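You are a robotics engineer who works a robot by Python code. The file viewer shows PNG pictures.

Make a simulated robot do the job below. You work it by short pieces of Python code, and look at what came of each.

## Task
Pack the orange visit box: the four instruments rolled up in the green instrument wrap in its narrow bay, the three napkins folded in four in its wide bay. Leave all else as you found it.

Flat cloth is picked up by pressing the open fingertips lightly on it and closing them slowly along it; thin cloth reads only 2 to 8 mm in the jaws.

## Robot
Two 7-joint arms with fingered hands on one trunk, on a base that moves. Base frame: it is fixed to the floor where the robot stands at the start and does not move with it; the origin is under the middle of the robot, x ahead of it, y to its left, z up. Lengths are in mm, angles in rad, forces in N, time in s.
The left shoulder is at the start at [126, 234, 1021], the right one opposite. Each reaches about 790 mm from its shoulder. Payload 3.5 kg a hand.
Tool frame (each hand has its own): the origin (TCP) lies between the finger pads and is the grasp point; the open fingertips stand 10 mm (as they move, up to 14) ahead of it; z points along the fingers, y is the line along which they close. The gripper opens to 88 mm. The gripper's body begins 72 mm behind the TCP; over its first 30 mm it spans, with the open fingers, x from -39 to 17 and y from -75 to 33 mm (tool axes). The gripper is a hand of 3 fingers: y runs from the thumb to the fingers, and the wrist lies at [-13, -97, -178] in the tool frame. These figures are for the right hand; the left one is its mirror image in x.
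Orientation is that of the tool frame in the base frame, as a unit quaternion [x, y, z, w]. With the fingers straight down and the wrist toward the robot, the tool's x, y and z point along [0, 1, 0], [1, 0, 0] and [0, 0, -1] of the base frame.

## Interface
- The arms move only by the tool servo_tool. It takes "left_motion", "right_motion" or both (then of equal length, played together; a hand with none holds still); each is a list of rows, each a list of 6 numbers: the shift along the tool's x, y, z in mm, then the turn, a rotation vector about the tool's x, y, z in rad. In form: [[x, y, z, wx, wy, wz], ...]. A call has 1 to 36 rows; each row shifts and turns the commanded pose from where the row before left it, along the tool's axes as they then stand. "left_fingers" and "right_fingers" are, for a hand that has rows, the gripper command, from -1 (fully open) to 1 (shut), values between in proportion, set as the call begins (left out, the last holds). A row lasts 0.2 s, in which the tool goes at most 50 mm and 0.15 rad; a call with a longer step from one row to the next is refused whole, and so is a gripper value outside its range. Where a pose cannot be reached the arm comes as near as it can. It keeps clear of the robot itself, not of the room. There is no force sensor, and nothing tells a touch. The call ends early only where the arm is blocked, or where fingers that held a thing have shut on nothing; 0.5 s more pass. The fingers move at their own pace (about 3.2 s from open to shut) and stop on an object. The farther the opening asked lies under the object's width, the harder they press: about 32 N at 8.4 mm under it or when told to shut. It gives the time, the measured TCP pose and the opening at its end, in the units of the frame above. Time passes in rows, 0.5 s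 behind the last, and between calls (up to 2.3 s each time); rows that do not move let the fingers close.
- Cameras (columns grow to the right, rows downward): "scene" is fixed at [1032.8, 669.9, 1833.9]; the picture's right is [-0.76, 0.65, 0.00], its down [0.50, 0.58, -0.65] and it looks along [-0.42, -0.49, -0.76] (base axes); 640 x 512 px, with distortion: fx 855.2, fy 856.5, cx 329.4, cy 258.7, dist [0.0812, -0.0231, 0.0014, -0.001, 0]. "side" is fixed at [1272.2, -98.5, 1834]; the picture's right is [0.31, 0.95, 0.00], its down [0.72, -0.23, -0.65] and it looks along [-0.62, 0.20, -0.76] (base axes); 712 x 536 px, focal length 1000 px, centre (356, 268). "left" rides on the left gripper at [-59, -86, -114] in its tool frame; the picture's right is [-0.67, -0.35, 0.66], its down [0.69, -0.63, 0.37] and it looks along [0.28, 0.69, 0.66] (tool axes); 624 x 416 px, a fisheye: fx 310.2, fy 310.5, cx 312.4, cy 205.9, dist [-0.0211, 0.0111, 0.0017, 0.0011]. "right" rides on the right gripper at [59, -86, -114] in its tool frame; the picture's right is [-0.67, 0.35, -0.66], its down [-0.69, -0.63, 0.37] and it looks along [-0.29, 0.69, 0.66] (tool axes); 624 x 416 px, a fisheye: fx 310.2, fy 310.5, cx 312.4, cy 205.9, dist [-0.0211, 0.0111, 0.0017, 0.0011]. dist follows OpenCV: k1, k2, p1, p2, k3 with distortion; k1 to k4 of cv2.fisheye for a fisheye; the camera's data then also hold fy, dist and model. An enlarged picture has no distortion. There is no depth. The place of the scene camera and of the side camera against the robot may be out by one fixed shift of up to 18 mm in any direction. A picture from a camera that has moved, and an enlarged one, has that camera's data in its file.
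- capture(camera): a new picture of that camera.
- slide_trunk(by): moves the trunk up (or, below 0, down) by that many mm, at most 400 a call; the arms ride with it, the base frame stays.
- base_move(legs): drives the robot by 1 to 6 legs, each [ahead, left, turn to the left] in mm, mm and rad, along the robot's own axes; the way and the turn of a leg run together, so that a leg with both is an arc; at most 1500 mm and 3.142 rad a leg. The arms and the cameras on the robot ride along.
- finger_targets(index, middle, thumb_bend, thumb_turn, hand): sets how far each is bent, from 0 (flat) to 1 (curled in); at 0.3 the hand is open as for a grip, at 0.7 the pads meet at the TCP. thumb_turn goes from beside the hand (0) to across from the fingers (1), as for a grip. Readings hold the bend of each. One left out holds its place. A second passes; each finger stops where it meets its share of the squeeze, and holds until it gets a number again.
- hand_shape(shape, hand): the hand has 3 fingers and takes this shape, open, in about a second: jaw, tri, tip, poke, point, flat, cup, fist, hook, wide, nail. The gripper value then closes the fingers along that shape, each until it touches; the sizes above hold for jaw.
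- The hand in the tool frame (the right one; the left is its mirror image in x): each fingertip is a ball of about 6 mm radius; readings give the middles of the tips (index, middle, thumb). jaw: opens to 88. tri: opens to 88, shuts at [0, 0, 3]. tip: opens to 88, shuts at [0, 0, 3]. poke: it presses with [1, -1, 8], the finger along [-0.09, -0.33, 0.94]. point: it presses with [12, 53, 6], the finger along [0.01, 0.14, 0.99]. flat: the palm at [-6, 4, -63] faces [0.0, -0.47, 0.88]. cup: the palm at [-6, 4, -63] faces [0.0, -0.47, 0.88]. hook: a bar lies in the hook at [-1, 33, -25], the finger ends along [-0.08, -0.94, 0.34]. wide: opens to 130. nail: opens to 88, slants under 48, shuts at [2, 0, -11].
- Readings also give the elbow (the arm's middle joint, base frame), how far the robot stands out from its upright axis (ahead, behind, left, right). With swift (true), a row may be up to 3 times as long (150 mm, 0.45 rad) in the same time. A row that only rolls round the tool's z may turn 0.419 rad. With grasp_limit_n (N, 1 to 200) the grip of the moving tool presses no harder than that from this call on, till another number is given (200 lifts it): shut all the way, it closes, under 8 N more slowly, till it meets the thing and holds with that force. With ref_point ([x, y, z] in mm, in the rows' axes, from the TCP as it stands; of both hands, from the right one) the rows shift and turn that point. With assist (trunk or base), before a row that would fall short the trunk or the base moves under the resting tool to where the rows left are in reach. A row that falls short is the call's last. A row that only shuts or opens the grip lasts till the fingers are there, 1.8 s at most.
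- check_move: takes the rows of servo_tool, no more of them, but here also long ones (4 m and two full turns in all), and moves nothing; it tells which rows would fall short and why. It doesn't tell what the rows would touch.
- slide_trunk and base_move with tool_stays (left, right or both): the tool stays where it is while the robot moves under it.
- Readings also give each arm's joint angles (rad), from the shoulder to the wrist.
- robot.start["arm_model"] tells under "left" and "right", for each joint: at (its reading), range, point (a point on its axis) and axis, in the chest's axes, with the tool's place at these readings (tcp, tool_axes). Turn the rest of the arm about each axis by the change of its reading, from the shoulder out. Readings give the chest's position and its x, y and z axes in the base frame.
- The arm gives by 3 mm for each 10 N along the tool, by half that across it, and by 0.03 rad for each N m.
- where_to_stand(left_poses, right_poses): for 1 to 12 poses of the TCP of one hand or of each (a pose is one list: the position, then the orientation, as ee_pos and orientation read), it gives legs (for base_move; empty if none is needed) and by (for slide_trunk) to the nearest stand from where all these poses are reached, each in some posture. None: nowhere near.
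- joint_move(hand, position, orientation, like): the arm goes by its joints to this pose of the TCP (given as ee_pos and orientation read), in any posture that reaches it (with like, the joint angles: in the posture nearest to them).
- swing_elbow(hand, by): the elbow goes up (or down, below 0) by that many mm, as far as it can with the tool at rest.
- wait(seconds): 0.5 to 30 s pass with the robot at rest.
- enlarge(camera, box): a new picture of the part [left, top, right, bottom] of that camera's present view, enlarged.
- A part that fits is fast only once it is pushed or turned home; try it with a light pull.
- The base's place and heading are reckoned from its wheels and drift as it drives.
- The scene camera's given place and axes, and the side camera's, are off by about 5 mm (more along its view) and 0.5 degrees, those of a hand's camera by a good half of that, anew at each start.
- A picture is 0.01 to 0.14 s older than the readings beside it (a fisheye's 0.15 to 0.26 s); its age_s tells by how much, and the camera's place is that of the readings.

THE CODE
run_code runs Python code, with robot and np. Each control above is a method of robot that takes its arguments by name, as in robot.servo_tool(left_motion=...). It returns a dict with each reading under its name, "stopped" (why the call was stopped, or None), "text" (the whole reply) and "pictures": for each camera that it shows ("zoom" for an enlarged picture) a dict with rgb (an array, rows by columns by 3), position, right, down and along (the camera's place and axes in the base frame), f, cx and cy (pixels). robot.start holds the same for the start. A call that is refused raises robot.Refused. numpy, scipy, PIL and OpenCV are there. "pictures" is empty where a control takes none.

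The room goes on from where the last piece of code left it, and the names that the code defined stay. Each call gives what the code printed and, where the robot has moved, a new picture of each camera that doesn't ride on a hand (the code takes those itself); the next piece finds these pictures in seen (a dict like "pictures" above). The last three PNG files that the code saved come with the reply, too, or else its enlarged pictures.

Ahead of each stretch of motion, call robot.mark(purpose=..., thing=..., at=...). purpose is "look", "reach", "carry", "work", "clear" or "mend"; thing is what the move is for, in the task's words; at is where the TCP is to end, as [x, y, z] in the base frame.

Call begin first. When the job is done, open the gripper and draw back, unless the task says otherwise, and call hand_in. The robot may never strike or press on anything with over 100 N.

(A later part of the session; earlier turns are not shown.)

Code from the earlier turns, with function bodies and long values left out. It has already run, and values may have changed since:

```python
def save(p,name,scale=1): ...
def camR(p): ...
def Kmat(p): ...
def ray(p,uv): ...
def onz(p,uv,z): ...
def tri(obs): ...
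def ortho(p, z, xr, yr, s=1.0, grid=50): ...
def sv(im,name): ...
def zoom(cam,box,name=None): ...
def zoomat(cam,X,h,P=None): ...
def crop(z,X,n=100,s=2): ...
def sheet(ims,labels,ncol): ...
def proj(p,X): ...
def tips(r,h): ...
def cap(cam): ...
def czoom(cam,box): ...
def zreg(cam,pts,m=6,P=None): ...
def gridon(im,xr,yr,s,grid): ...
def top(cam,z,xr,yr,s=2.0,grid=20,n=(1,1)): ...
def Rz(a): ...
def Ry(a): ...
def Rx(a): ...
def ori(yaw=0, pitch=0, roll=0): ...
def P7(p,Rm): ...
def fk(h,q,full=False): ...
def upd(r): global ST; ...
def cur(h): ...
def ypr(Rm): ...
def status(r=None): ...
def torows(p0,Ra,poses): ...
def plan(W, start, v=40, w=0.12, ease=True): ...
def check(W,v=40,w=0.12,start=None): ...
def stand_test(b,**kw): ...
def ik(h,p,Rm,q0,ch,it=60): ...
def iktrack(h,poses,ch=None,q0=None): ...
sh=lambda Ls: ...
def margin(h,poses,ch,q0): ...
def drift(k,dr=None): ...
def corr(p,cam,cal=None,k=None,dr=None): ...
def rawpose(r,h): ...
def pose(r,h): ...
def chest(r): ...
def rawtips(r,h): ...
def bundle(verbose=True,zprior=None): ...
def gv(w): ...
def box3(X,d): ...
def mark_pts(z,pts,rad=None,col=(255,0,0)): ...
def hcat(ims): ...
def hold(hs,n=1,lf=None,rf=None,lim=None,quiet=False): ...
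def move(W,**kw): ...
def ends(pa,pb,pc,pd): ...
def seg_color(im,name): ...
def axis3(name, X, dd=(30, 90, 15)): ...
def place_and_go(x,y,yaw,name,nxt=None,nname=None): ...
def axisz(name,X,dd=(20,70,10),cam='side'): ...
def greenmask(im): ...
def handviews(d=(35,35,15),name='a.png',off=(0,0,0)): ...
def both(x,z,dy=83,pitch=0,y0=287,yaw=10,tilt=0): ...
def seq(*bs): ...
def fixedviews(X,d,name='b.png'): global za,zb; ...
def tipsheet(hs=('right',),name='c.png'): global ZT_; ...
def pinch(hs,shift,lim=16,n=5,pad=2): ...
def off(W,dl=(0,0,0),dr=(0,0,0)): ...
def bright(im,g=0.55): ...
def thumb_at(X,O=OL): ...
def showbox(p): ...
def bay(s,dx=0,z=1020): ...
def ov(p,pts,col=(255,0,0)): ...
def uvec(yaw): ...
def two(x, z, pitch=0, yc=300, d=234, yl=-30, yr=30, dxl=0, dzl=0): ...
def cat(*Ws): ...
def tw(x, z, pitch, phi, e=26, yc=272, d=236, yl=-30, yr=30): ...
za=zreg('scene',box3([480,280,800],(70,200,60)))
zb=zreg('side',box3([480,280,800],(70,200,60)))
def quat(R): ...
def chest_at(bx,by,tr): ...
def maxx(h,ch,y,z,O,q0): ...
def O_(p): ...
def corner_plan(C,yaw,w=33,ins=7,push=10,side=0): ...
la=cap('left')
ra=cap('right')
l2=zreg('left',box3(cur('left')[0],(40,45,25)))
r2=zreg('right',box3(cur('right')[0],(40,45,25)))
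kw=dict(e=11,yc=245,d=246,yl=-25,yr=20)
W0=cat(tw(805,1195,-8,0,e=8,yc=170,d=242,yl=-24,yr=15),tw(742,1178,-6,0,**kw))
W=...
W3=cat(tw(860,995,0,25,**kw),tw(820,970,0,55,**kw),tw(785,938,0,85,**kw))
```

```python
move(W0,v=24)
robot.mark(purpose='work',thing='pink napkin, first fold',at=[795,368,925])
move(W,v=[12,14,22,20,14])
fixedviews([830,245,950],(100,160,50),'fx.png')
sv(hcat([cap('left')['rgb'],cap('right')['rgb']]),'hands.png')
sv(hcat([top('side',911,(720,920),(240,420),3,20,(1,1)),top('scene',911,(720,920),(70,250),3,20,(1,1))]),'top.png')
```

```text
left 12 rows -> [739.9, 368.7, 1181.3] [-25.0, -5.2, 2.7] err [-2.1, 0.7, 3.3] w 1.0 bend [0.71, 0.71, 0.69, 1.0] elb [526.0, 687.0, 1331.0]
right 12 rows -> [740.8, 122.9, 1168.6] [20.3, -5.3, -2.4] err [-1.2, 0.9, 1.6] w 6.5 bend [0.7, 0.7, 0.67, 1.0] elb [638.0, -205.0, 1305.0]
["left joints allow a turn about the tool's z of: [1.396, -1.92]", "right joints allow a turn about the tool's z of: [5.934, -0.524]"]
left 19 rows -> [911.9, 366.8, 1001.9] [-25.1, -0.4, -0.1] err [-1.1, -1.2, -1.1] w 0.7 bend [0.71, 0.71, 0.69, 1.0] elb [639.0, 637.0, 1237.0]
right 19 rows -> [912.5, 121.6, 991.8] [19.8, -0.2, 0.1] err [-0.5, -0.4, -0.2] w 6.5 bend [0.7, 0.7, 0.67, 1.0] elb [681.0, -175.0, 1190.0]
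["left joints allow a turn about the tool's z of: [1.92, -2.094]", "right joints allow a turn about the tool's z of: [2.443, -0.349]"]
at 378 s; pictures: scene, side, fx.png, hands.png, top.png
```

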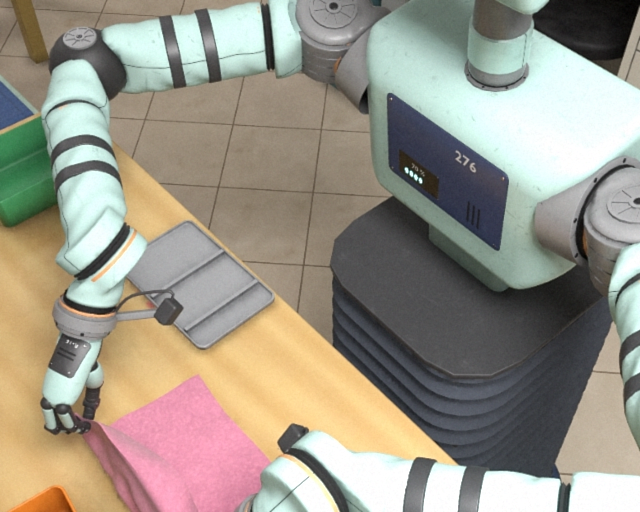

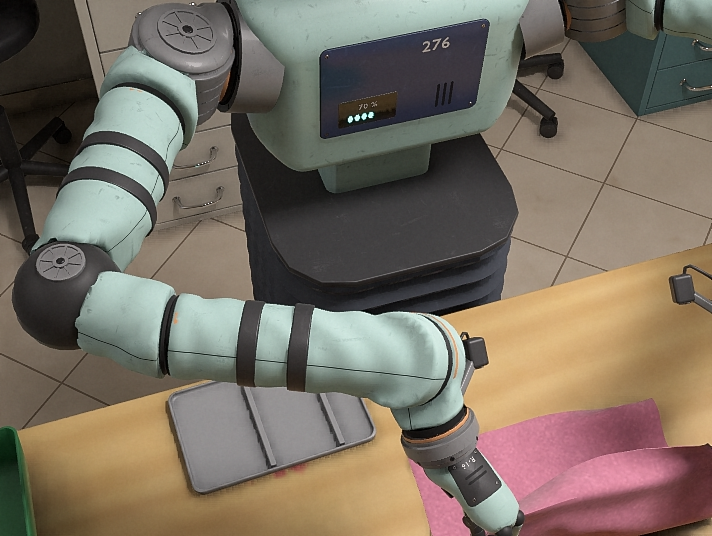

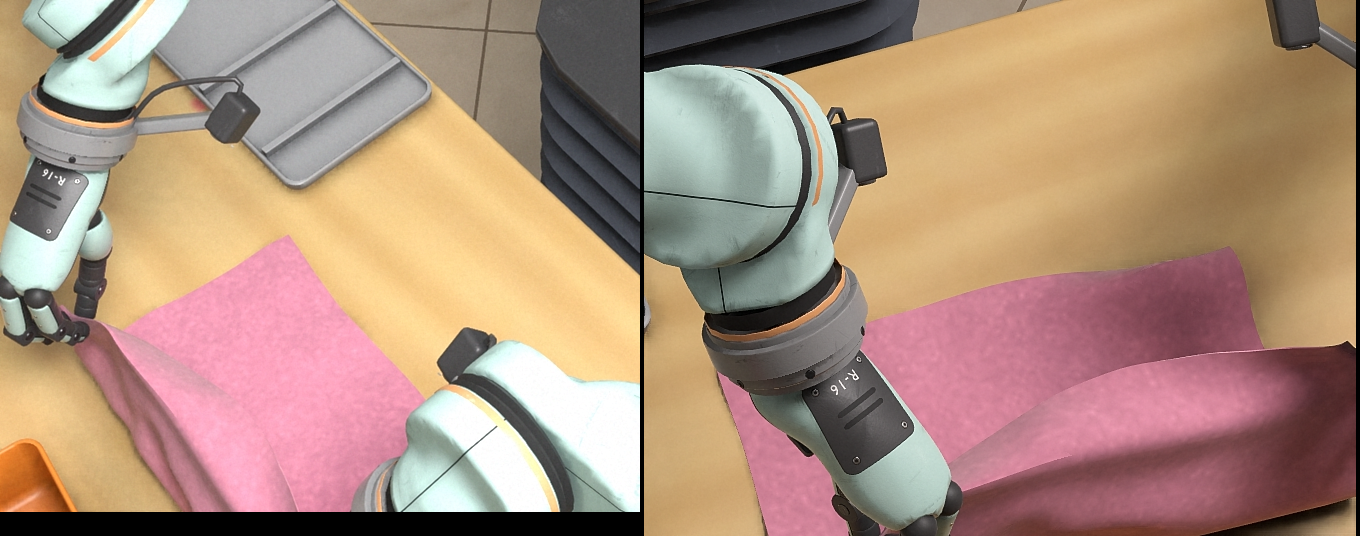

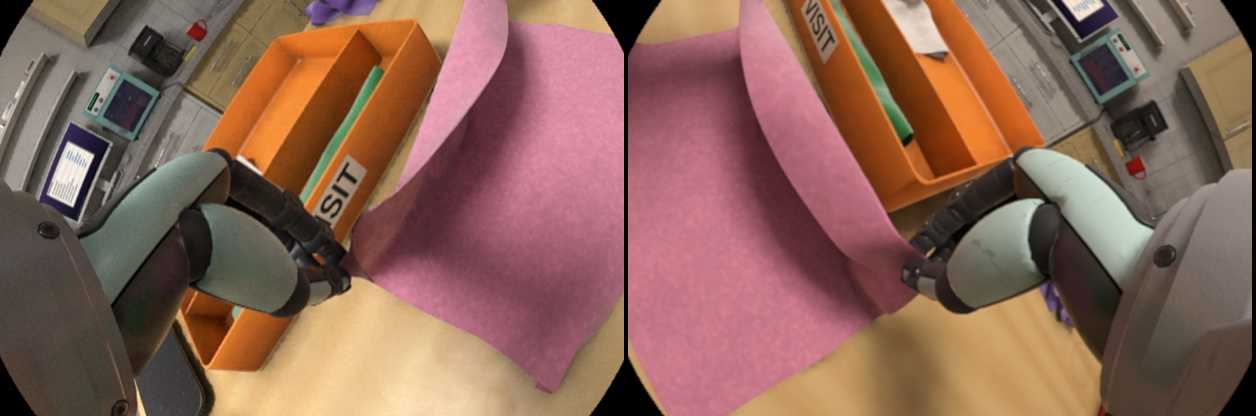

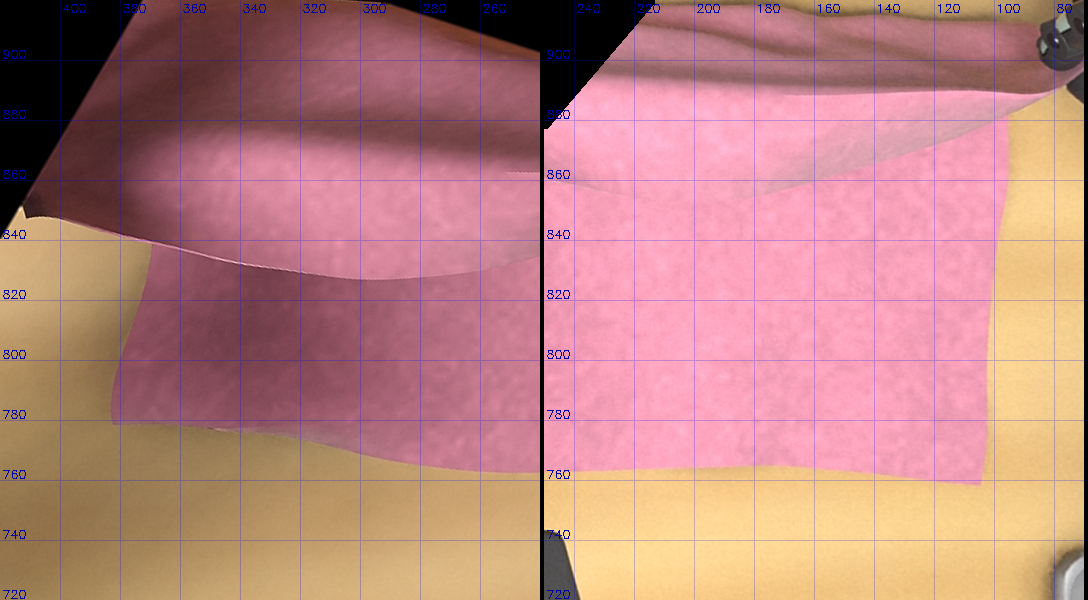

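```python
X=[785,360,914]
la=zreg('left',box3(X,(25,40,4))); zb=zreg('side',box3(X,(25,40,4))); ra=zreg('right',box3([785,340,914],(25,40,4)))
sv(hcat([la['rgb'],zb['rgb']]),'a.png')
```

```text
at 378 s; pictures: a.png
```

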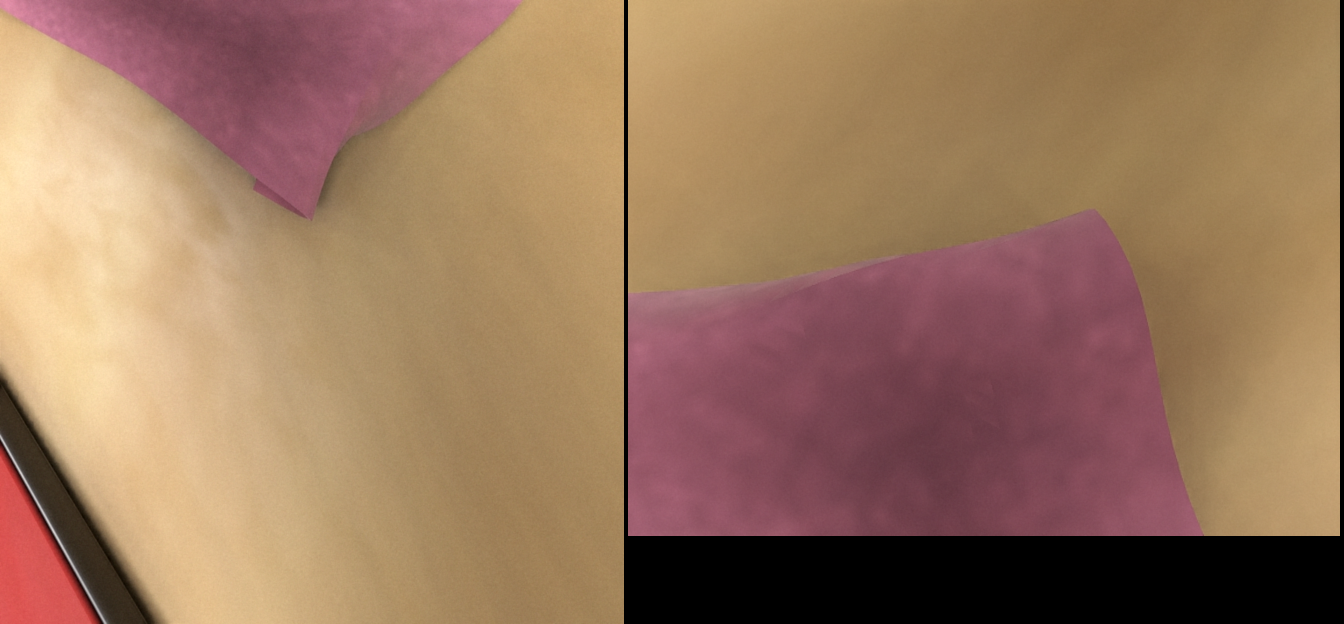

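```python
robot.mark(purpose='mend',thing='pink napkin, tucked corner',at=[935,368,1003])
W=cat(tw(945,1030,0,-18,**kw),tw(968,1026,0,-18,**kw),tw(936,1003,0,0,**kw))
W['right']=[(p-np.array([d,0,0]),R) for (p,R),d in zip(W['right'],(2,6,6))]
move(W,v=14)
X=[800,360,914]
la=zreg('left',box3(X,(35,40,4))); zb=zreg('side',box3(X,(35,40,4)))
sv(hcat([la['rgb'],zb['rgb']]),'a.png')
sv(hcat([top('side',911,(720,920),(240,420),3,20,(1,1)),top('scene',911,(720,920),(70,250),3,20,(1,1))]),'top.png')
```

```text
left 9 rows -> [937.2, 368.2, 1003.2] [-24.7, 0.4, -0.2] err [1.2, 0.2, 0.2] w 0.7 bend [0.71, 0.71, 0.69, 1.0] elb [651.0, 623.0, 1237.0]
right 9 rows -> [930.3, 122.2, 991.7] [19.8, -0.1, 0.2] err [0.3, 0.2, -0.3] w 6.5 bend [0.7, 0.7, 0.67, 1.0] elb [685.1, -167.0, 1190.0]
["left joints allow a turn about the tool's z of: [1.745, -2.094]", "right joints allow a turn about the tool's z of: [2.269, -0.349]"]
at 381 s; pictures: scene, side, a.png, top.png
```

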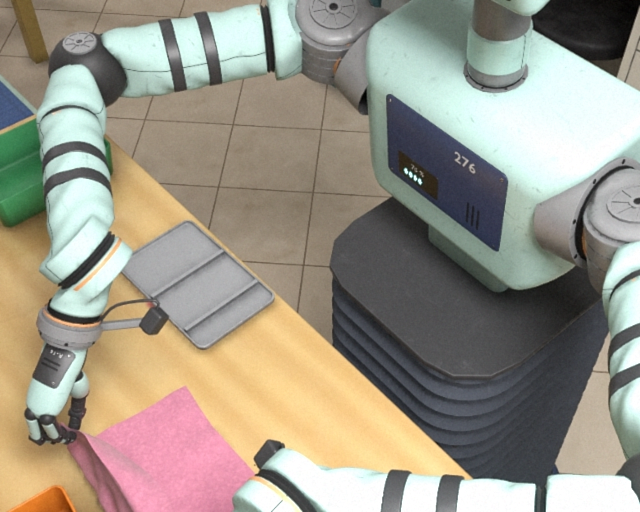

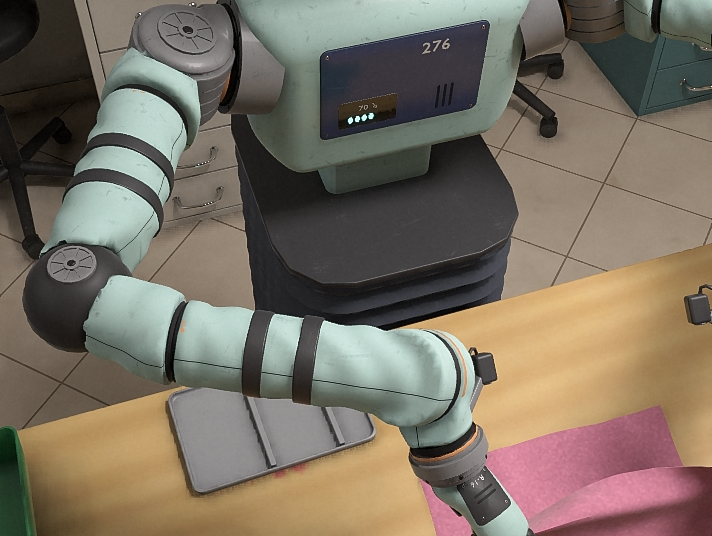

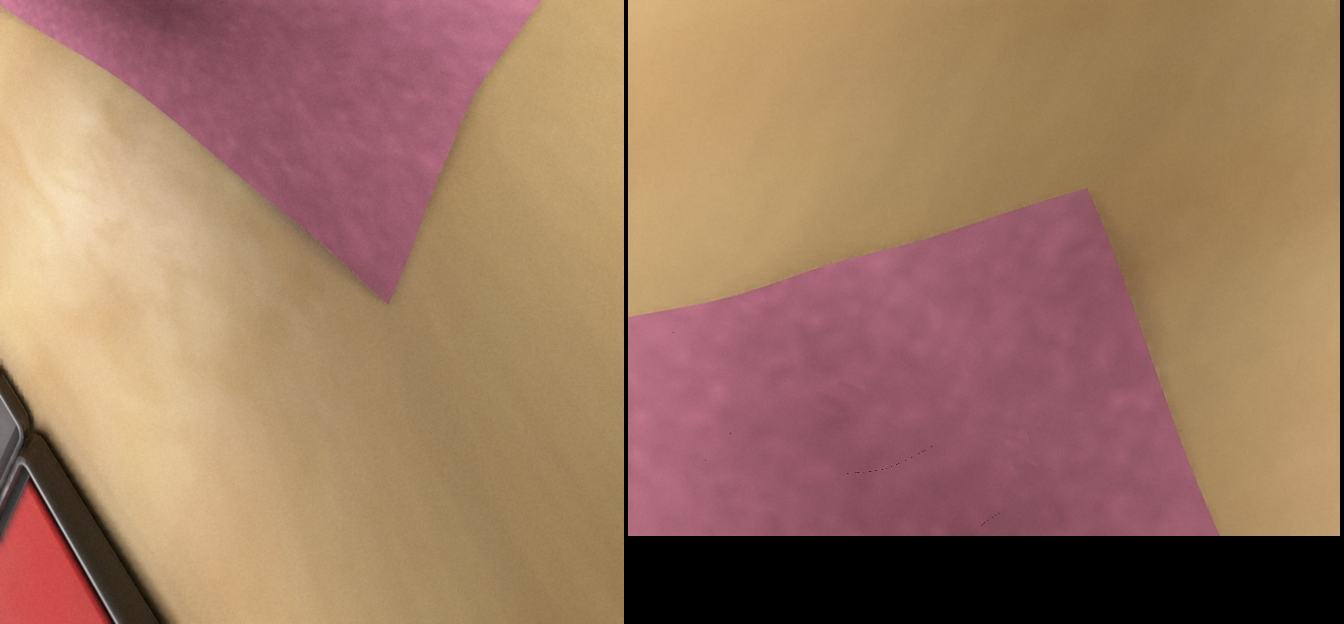

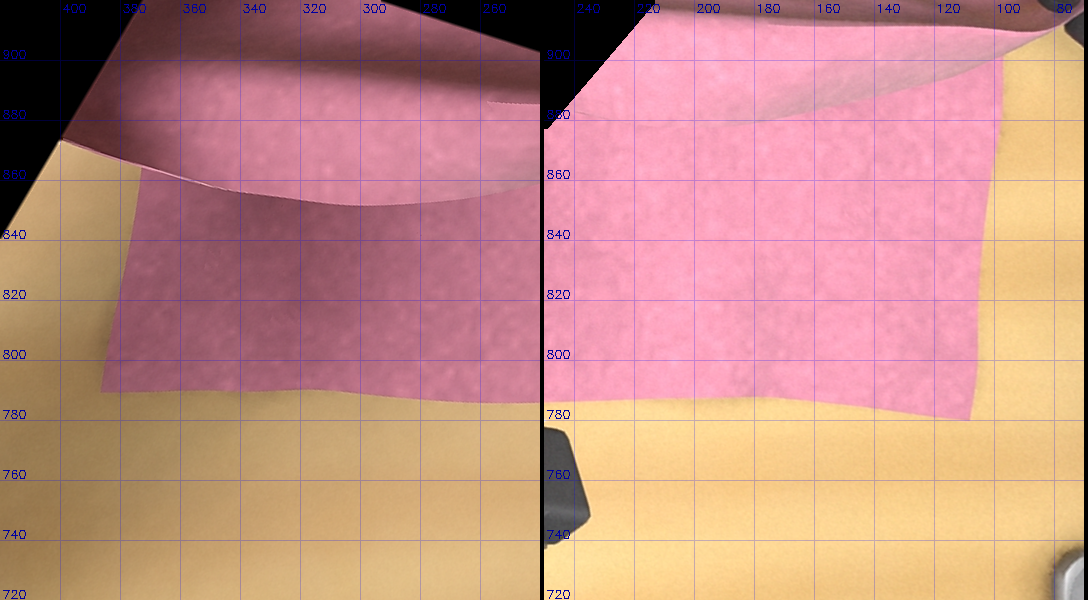

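```python
robot.mark(purpose='work',thing='pink napkin, first fold',at=[820,376,925])
OL=ori(-25,0); OR=ori(20,0)
W=dict(left=[(np.array([885,371,996.]),OL),(np.array([846,374,970.]),OL),(np.array([823,376,938.]),OL)],
       right=[(np.array([882,122,986.]),OR),(np.array([846,122,965.]),OR),(np.array([824,122,938.]),OR)])
move(W,v=16)
fixedviews([850,245,930],(100,160,20),'fx.png')
sv(hcat([top('side',915,(740,940),(240,420),3,20,(1,1)),top('scene',915,(740,940),(70,250),3,20,(1,1))]),'top.png')
la=zreg('left',box3([820,350,920],(45,50,12))); ra=zreg('right',box3([820,145,920],(50,50,12)))
sv(hcat([la['rgb'],ra['rgb']]),'b.png')
```

```text
left 10 rows -> [822.8, 375.7, 938.0] [-25.0, 0.1, -0.2] err [-0.2, -0.3, 0.0] w 0.7 bend [0.71, 0.71, 0.69, 1.0] elb [608.0, 670.0, 1212.0]
right 10 rows -> [823.6, 122.0, 938.0] [20.4, 0.3, -0.1] err [-0.4, 0.0, 0.0] w 6.5 bend [0.7, 0.7, 0.67, 1.0] elb [665.0, -198.0, 1165.0]
["left joints allow a turn about the tool's z of: [0.349, -1.222]", "right joints allow a turn about the tool's z of: [5.934, -0.698]"]
at 383 s; pictures: scene, side, fx.png, top.png, b.png
```

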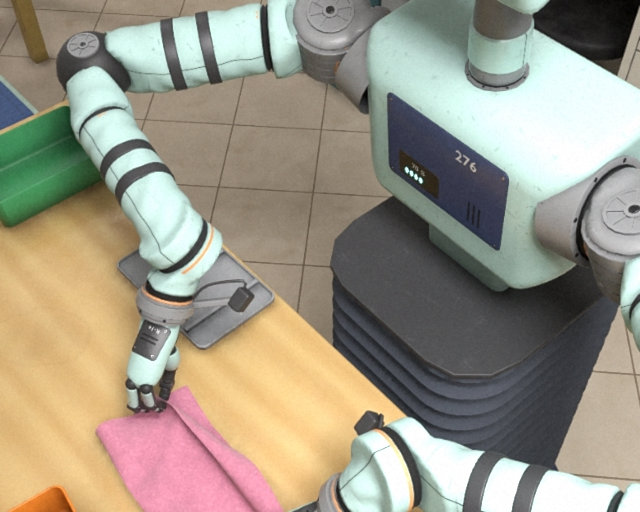

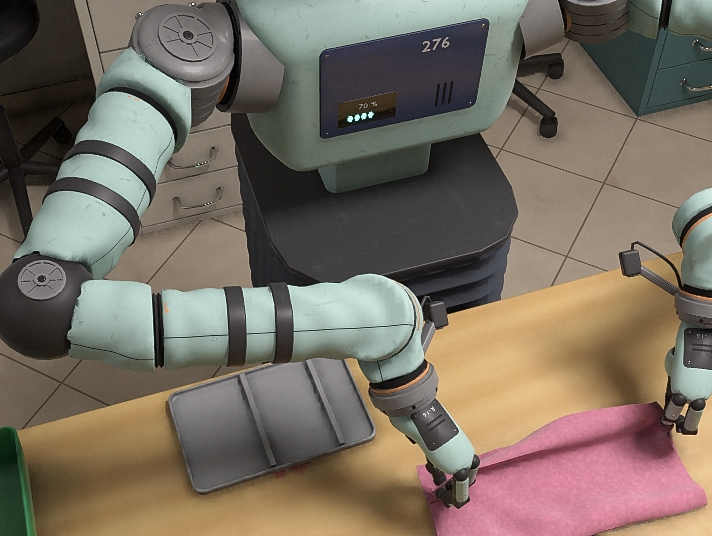

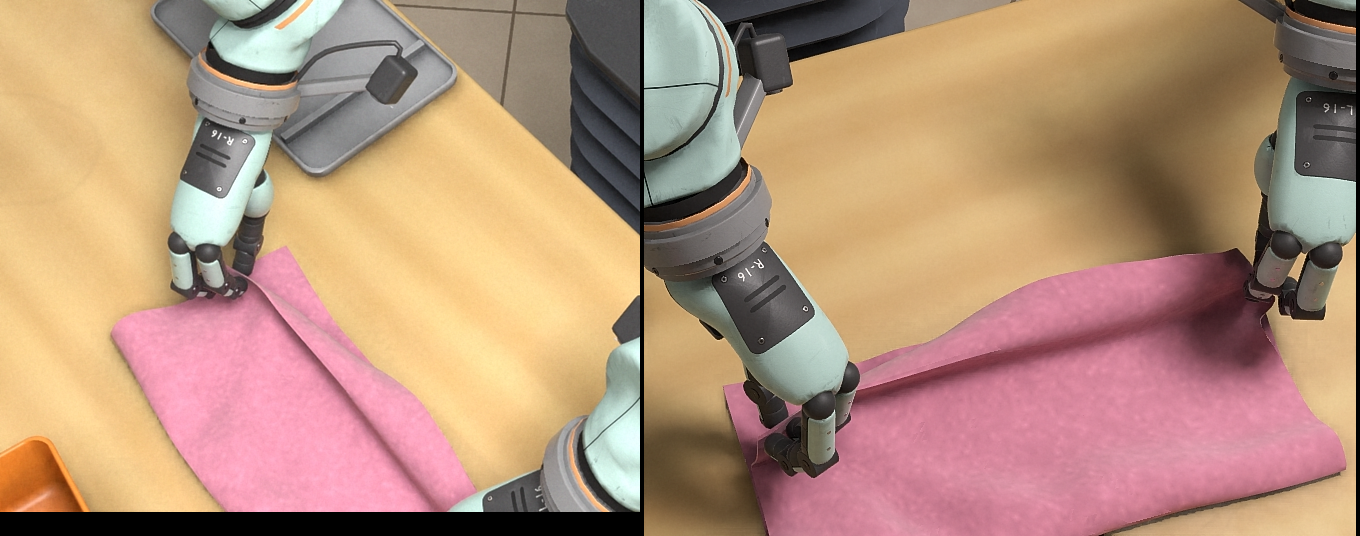

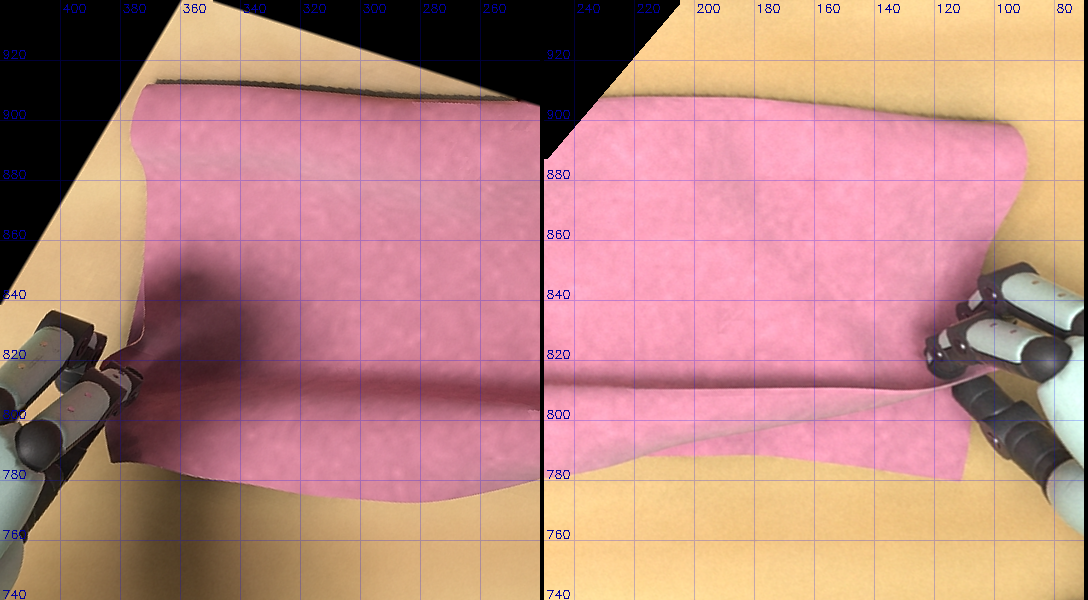

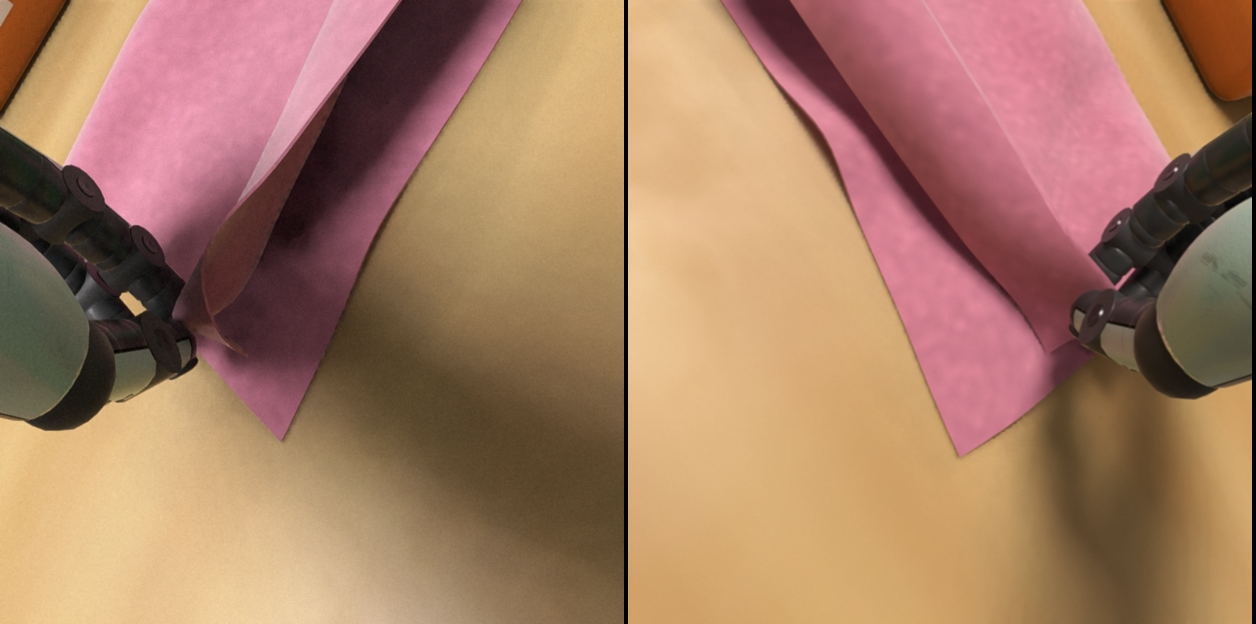

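```python
W=dict(left=[(np.array([824,376,924.5]),ori(-25,0))],right=[(np.array([828,121,927.]),ori(20,12))])
move(W,v=6,w=0.08)
robot.mark(purpose='clear',thing='pink napkin',at=[830,365,975])
hold(['left','right'],1,lf=gv(28),rf=gv(28),lim=20)
W=dict(left=[(np.array([823,377,945.]),OL),(np.array([845,365,978.]),ori(-42,0))],right=[(np.array([826,120,947.]),ori(18,8)),(np.array([815,130,978.]),ori(3,0))])
move(W,v=18)
fixedviews([850,245,920],(100,160,20),'fx.png')
sv(hcat([top('side',914,(740,940),(170,420),3,20,(1,1)),top('scene',914,(740,940),(70,250),3,20,(1,1))]),'top.png')
sv(hcat([cap('left')['rgb'],cap('right')['rgb']]),'hands.png')
```

```text
left 4 rows -> [823.6, 376.0, 925.0] [-25.0, 0.0, 0.2] err [-0.4, 0.0, 0.5] w 0.7 bend [0.71, 0.71, 0.69, 1.0] elb [611.0, 668.9, 1204.0]
right 4 rows -> [827.6, 121.2, 928.1] [19.7, 11.9, -0.2] err [-0.4, 0.2, 1.1] w 6.5 bend [0.7, 0.7, 0.67, 1.0] elb [678.0, -177.0, 1172.0]
["left joints allow a turn about the tool's z of: [0.349, -1.222]", "right joints allow a turn about the tool's z of: [5.934, -0.524]"]
left grip [823.6, 376.4, 924.7] w 27.5 bend [0.57, 0.58, 0.58, 1.0] tips [[-5.1, 20.5, 3.2], [8.0, 20.2, 3.3], [0.0, -20.2, 2.7]] t 385.5 None
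right grip [828.1, 120.8, 927.6] w 26.2 bend [0.58, 0.58, 0.58, 1.0] tips [[5.1, 19.8, 2.8], [-9.2, 19.1, 3.5], [-0.1, -19.9, 2.3]] t 385.5 None
left 5 rows -> [845.3, 365.1, 978.4] [-42.0, -0.3, 0.1] err [0.3, 0.1, 0.4] w 27.5 bend [0.57, 0.58, 0.58, 1.0] elb [612.0, 663.0, 1241.0]
right 5 rows -> [814.8, 130.1, 977.9] [2.9, -0.1, 0.4] err [-0.2, 0.1, -0.1] w 26.2 bend [0.58, 0.58, 0.58, 1.0] elb [683.0, -170.0, 1205.0]
["left joints allow a turn about the tool's z of: [1.92, -2.443]", "right joints allow a turn about the tool's z of: [5.585, -0.873]"]
at 387 s; pictures: scene, side, fx.png, top.png, hands.png
```

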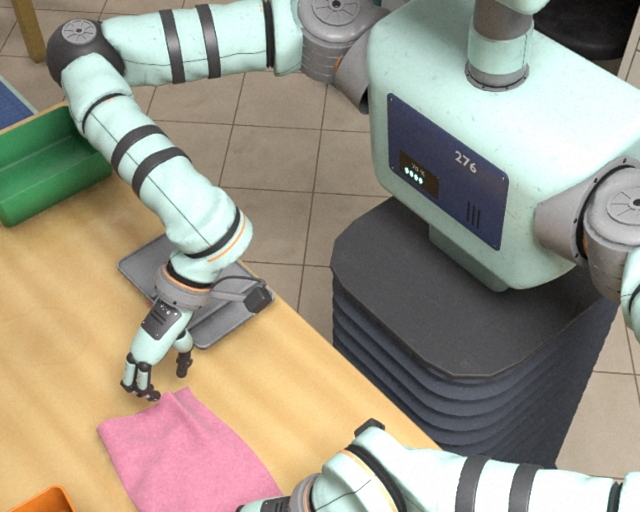

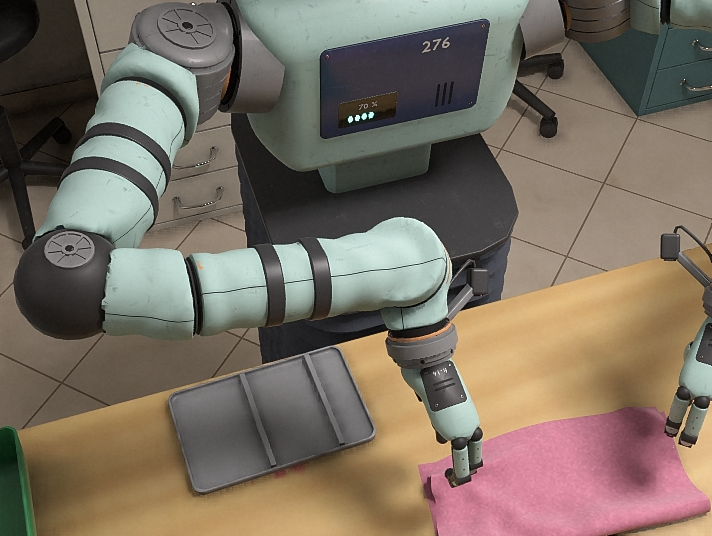

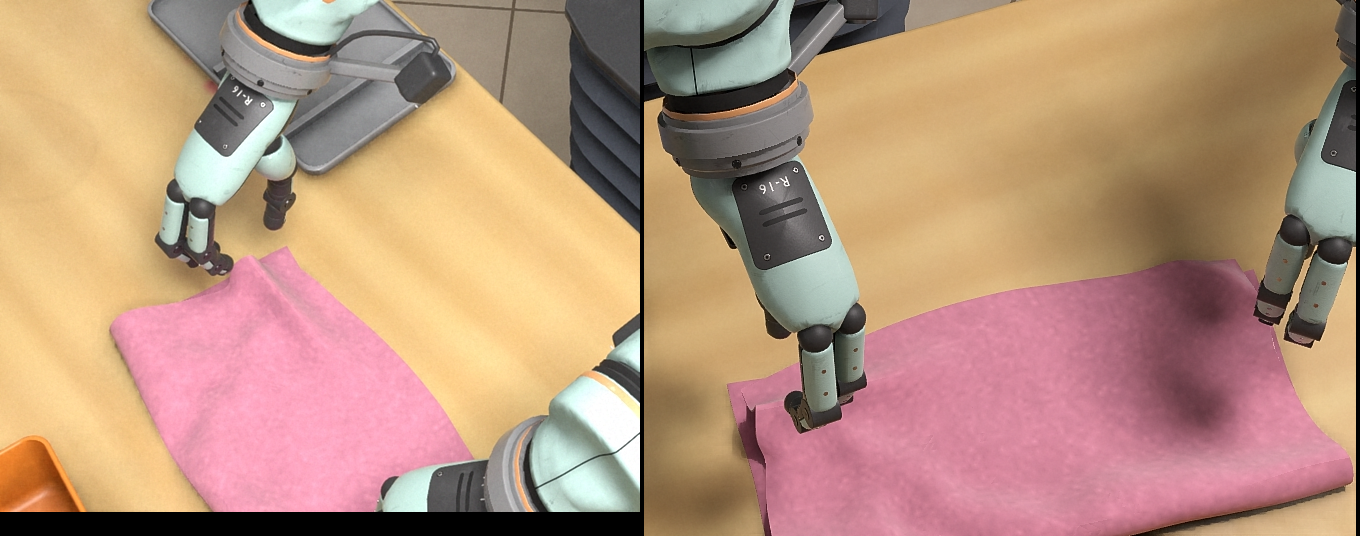

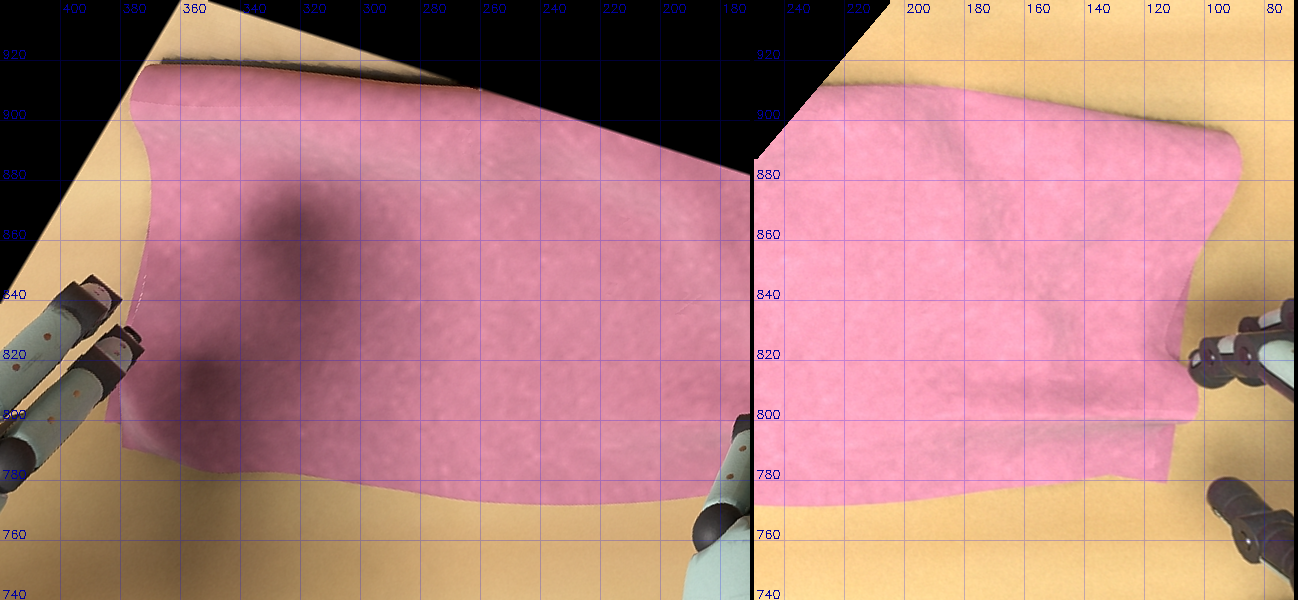

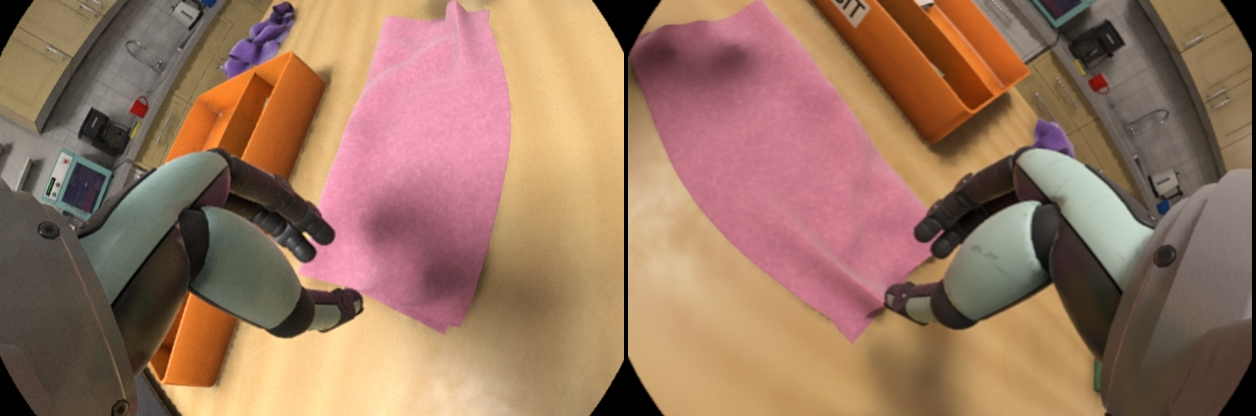

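```python
print(np.round(ori(-92,0,35),2))
OL=ori(-96,-0.8); PL=np.array([884,235,919.2])
W=dict(left=[(np.array([875,290,972.]),ori(-75,-0.8)),(PL+[0,0,20],OL),(PL,OL)],
       right=[(np.array([775,165,990.]),ori(-35,0,12)),(np.array([742,215,992.]),ori(-75,0,26)),(np.array([735,225,990.]),ori(-85,0,30))])
W2=dict(left=[(PL+[0,0,50],ori(-98,0,-12)),(PL+[0,0,50],ori(-98,0,-12))],right=[(np.array([775,246,970.]),ori(-92,0,30)),(np.array([792,245,938.]),ori(-92,0,30))])
move(cat(W,W2),chk=True)
```

```text
[[ 0.82 -0.03  0.57]
 [-0.03 -1.   -0.02]
 [ 0.57  0.   -0.82]]
18 rows; every row is in reach
left fingertips at the last pose, as now bent (base frame): [[872.0, 217.0, 967.0], [885.0, 215.0, 964.0], [882.0, 256.0, 966.0]]
right fingertips at the last pose, as now bent (base frame): [[793.0, 225.0, 937.0], [781.0, 226.0, 930.0], [790.0, 265.0, 934.0]]
at 387 s; pictures: scene, side
```

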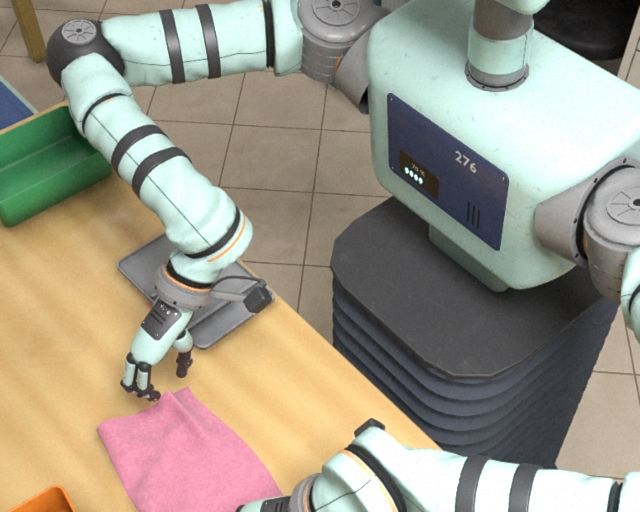

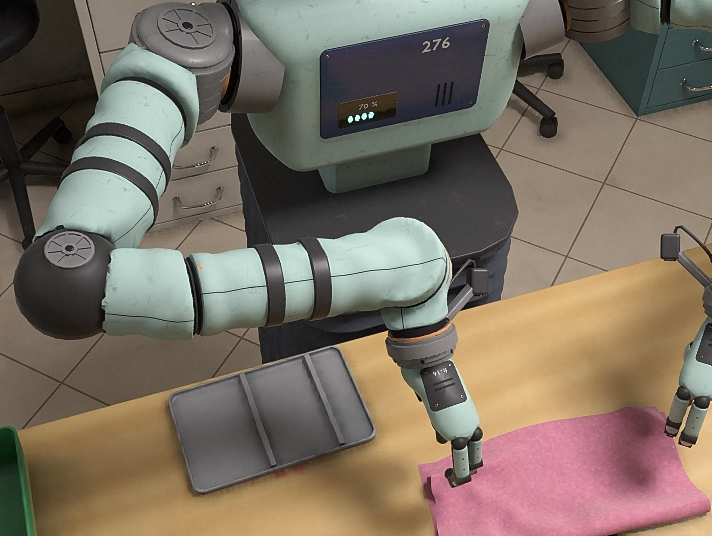

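```python
print(W); print(W2); print(OL); print(PL)
status()
```

```text
{'left': [(array([875., 290., 972.]), array([[ 0.97,  0.26,  0.  ],
       [ 0.26, -0.97, -0.01],
       [ 0.  ,  0.01, -1.  ]])), (array([884. , 235. , 939.2]), array([[ 0.99, -0.1 , -0.  ],
       [-0.1 , -0.99, -0.01],
       [ 0.  ,  0.01, -1.  ]])), (array([884. , 235. , 919.2]), array([[ 0.99, -0.1 , -0.  ],
       [-0.1 , -0.99, -0.01],
       [ 0.  ,  0.01, -1.  ]]))], 'right': [(array([775., 165., 990.]), array([[ 0.56,  0.82,  0.12],
       [ 0.8 , -0.57,  0.17],
       [ 0.21,  0.  , -0.98]])), (array([742., 215., 992.]), array([[ 0.87,  0.26,  0.42],
       [ 0.23, -0.97,  0.11],
       [ 0.44,  0.  , -0.9 ]])), (array([735., 225., 990.]), array([[ 0.86,  0.09,  0.5 ],
       [ 0.08, -1.  ,  0.04],
       [ 0.5 ,  0.  , -0.87]]))]}
{'left': [(array([884. , 235. , 969.2]), array([[ 0.97, -0.14, -0.21],
       [-0.14, -0.99,  0.03],
       [-0.21,  0.  , -0.98]])), (array([884. , 235. , 969.2]), array([[ 0.97, -0.14, -0.21],
       [-0.14, -0.99,  0.03],
       [-0.21,  0.  , -0.98]]))], 'right': [(array([775., 246., 970.]), array([[ 0.87, -0.03,  0.5 ],
       [-0.03, -1.  , -0.02],
       [ 0.5 ,  0.  , -0.87]])), (array([792., 245., 938.]), array([[ 0.87, -0.03,  0.5 ],
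       [-0.03, -1.  , -0.02],
       [ 0.5 ,  0.  , -0.87]]))]}
[[ 0.99 -0.1  -0.  ]
 [-0.1  -0.99 -0.01]
 [ 0.    0.01 -1.  ]]
[884.  235.  919.2]
left [845.3, 365.1, 978.4] [-42.0, -0.3, 0.1] w 27.5 bend [0.57, 0.58, 0.58, 1.0] elb [612.0, 663.0, 1241.0]
right [814.8, 130.1, 977.9] [2.9, -0.1, 0.4] w 26.2 bend [0.58, 0.58, 0.58, 1.0] elb [683.0, -170.0, 1205.0]
t 387.0 stopped None base [352.4, 206.6, -0.002] chest [356.9, 204.0, 1183.4]
at 387 s; pictures: none, as the robot has not moved
```

```python
a=cap('scene'); b=cap('side')
sv(hcat([a['rgb'],b['rgb']]),'f.png')
l=cap('left'); r_=cap('right')
sv(hcat([l['rgb'],r_['rgb']]),'h.png')
```

```text
at 387 s; pictures: f.png, h.png
```

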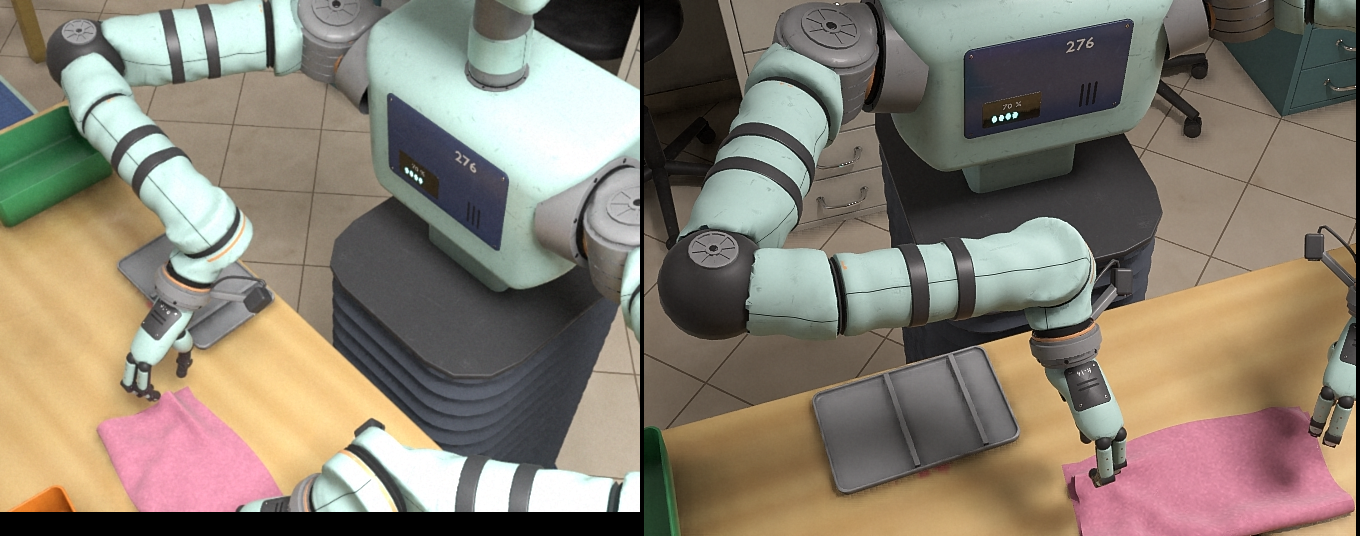

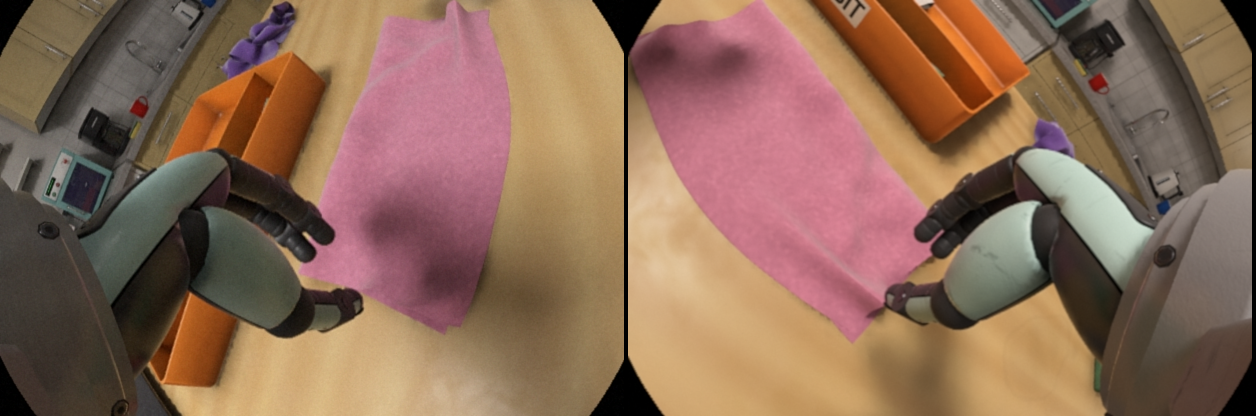

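```python
robot.mark(purpose="reach", thing="pink napkin (second fold)", at=[884,235,919])
move(W,lf=gv(62),rf=gv(55),lim=20)
handviews((50,50,15))
fixedviews((850,235,915),(90,110,20))
```

```text
left 15 rows -> [883.6, 235.1, 921.0] [-96.2, -0.8, -0.1] err [-0.4, 0.1, 1.8] w 62.6 bend [0.42, 0.42, 0.41, 0.99] elb [698.0, 531.0, 1147.0]
right 15 rows -> [733.6, 224.9, 989.8] [-84.8, -0.2, 29.8] err [-1.4, -0.1, -0.2] w 55.1 bend [0.46, 0.46, 0.45, 0.99] elb [689.0, 73.0, 1280.0]
["left joints allow a turn about the tool's z of: [0.873, -0.698]", "right joints allow a turn about the tool's z of: [3.142, -0.524]"]
at 390 s; pictures: scene, side, a.png, b.png
```

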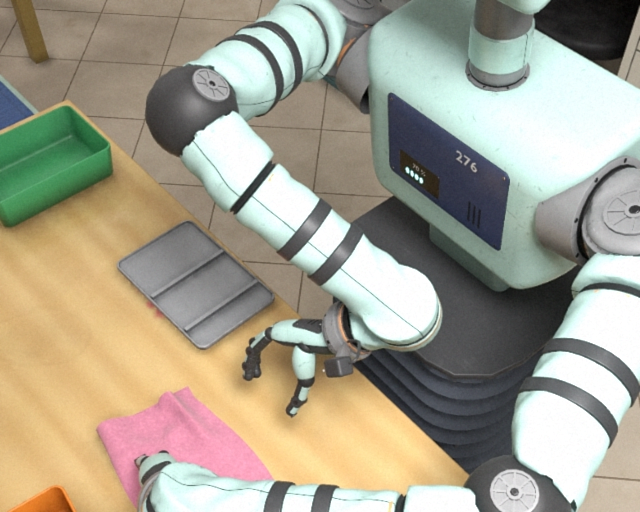

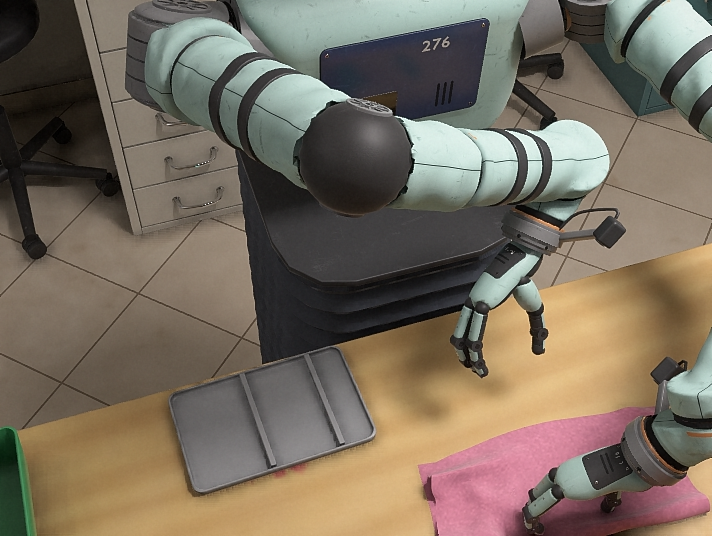

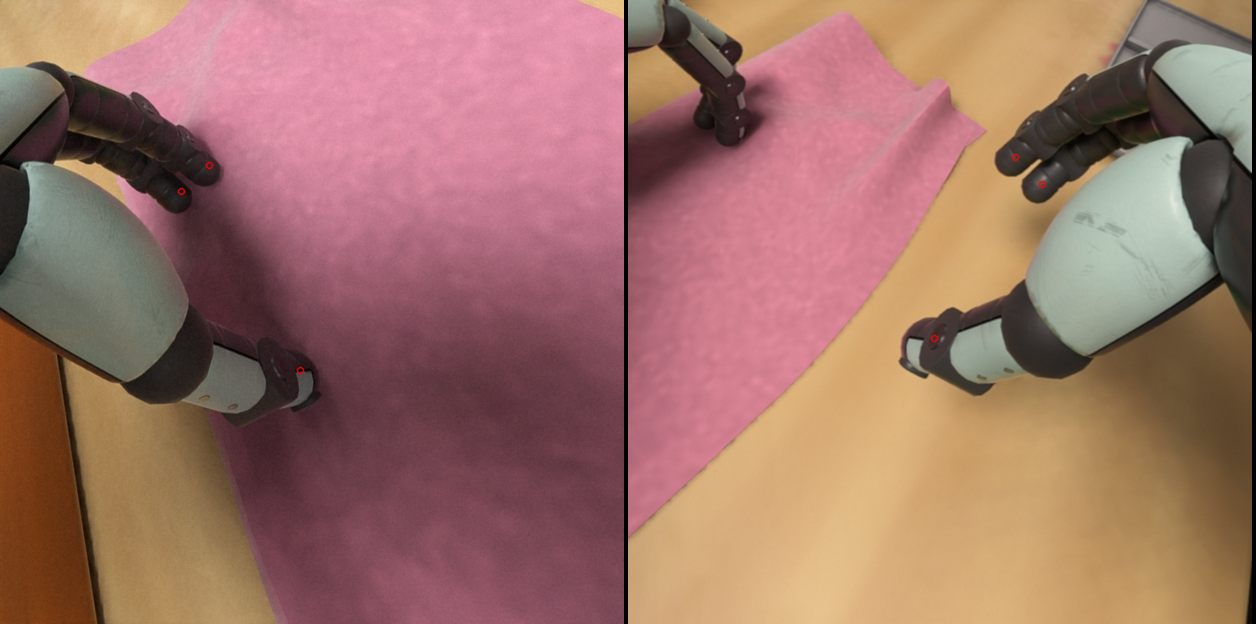

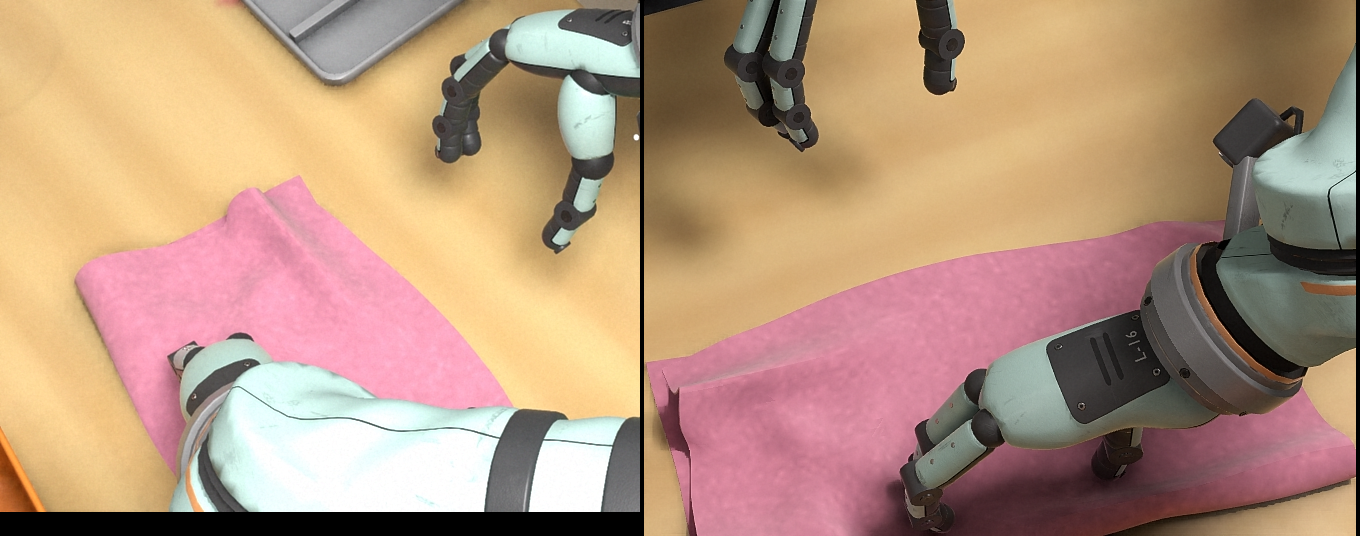

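```python
robot.mark(purpose="work", thing="pink napkin (second fold)", at=[884,235,919])
hold(['left'],1,lf=gv(40),lim=10)
handviews((50,50,15))
fixedviews((850,235,915),(90,110,20))
```

```text
left grip [884.3, 235.1, 920.1] w 33.7 bend [0.58, 0.56, 0.57, 1.0] tips [[-5.2, 20.5, 2.1], [8.9, 22.3, 2.3], [-0.9, -16.5, 1.0]] t 391.6 None
at 392 s; pictures: scene, side, a.png, b.png
```

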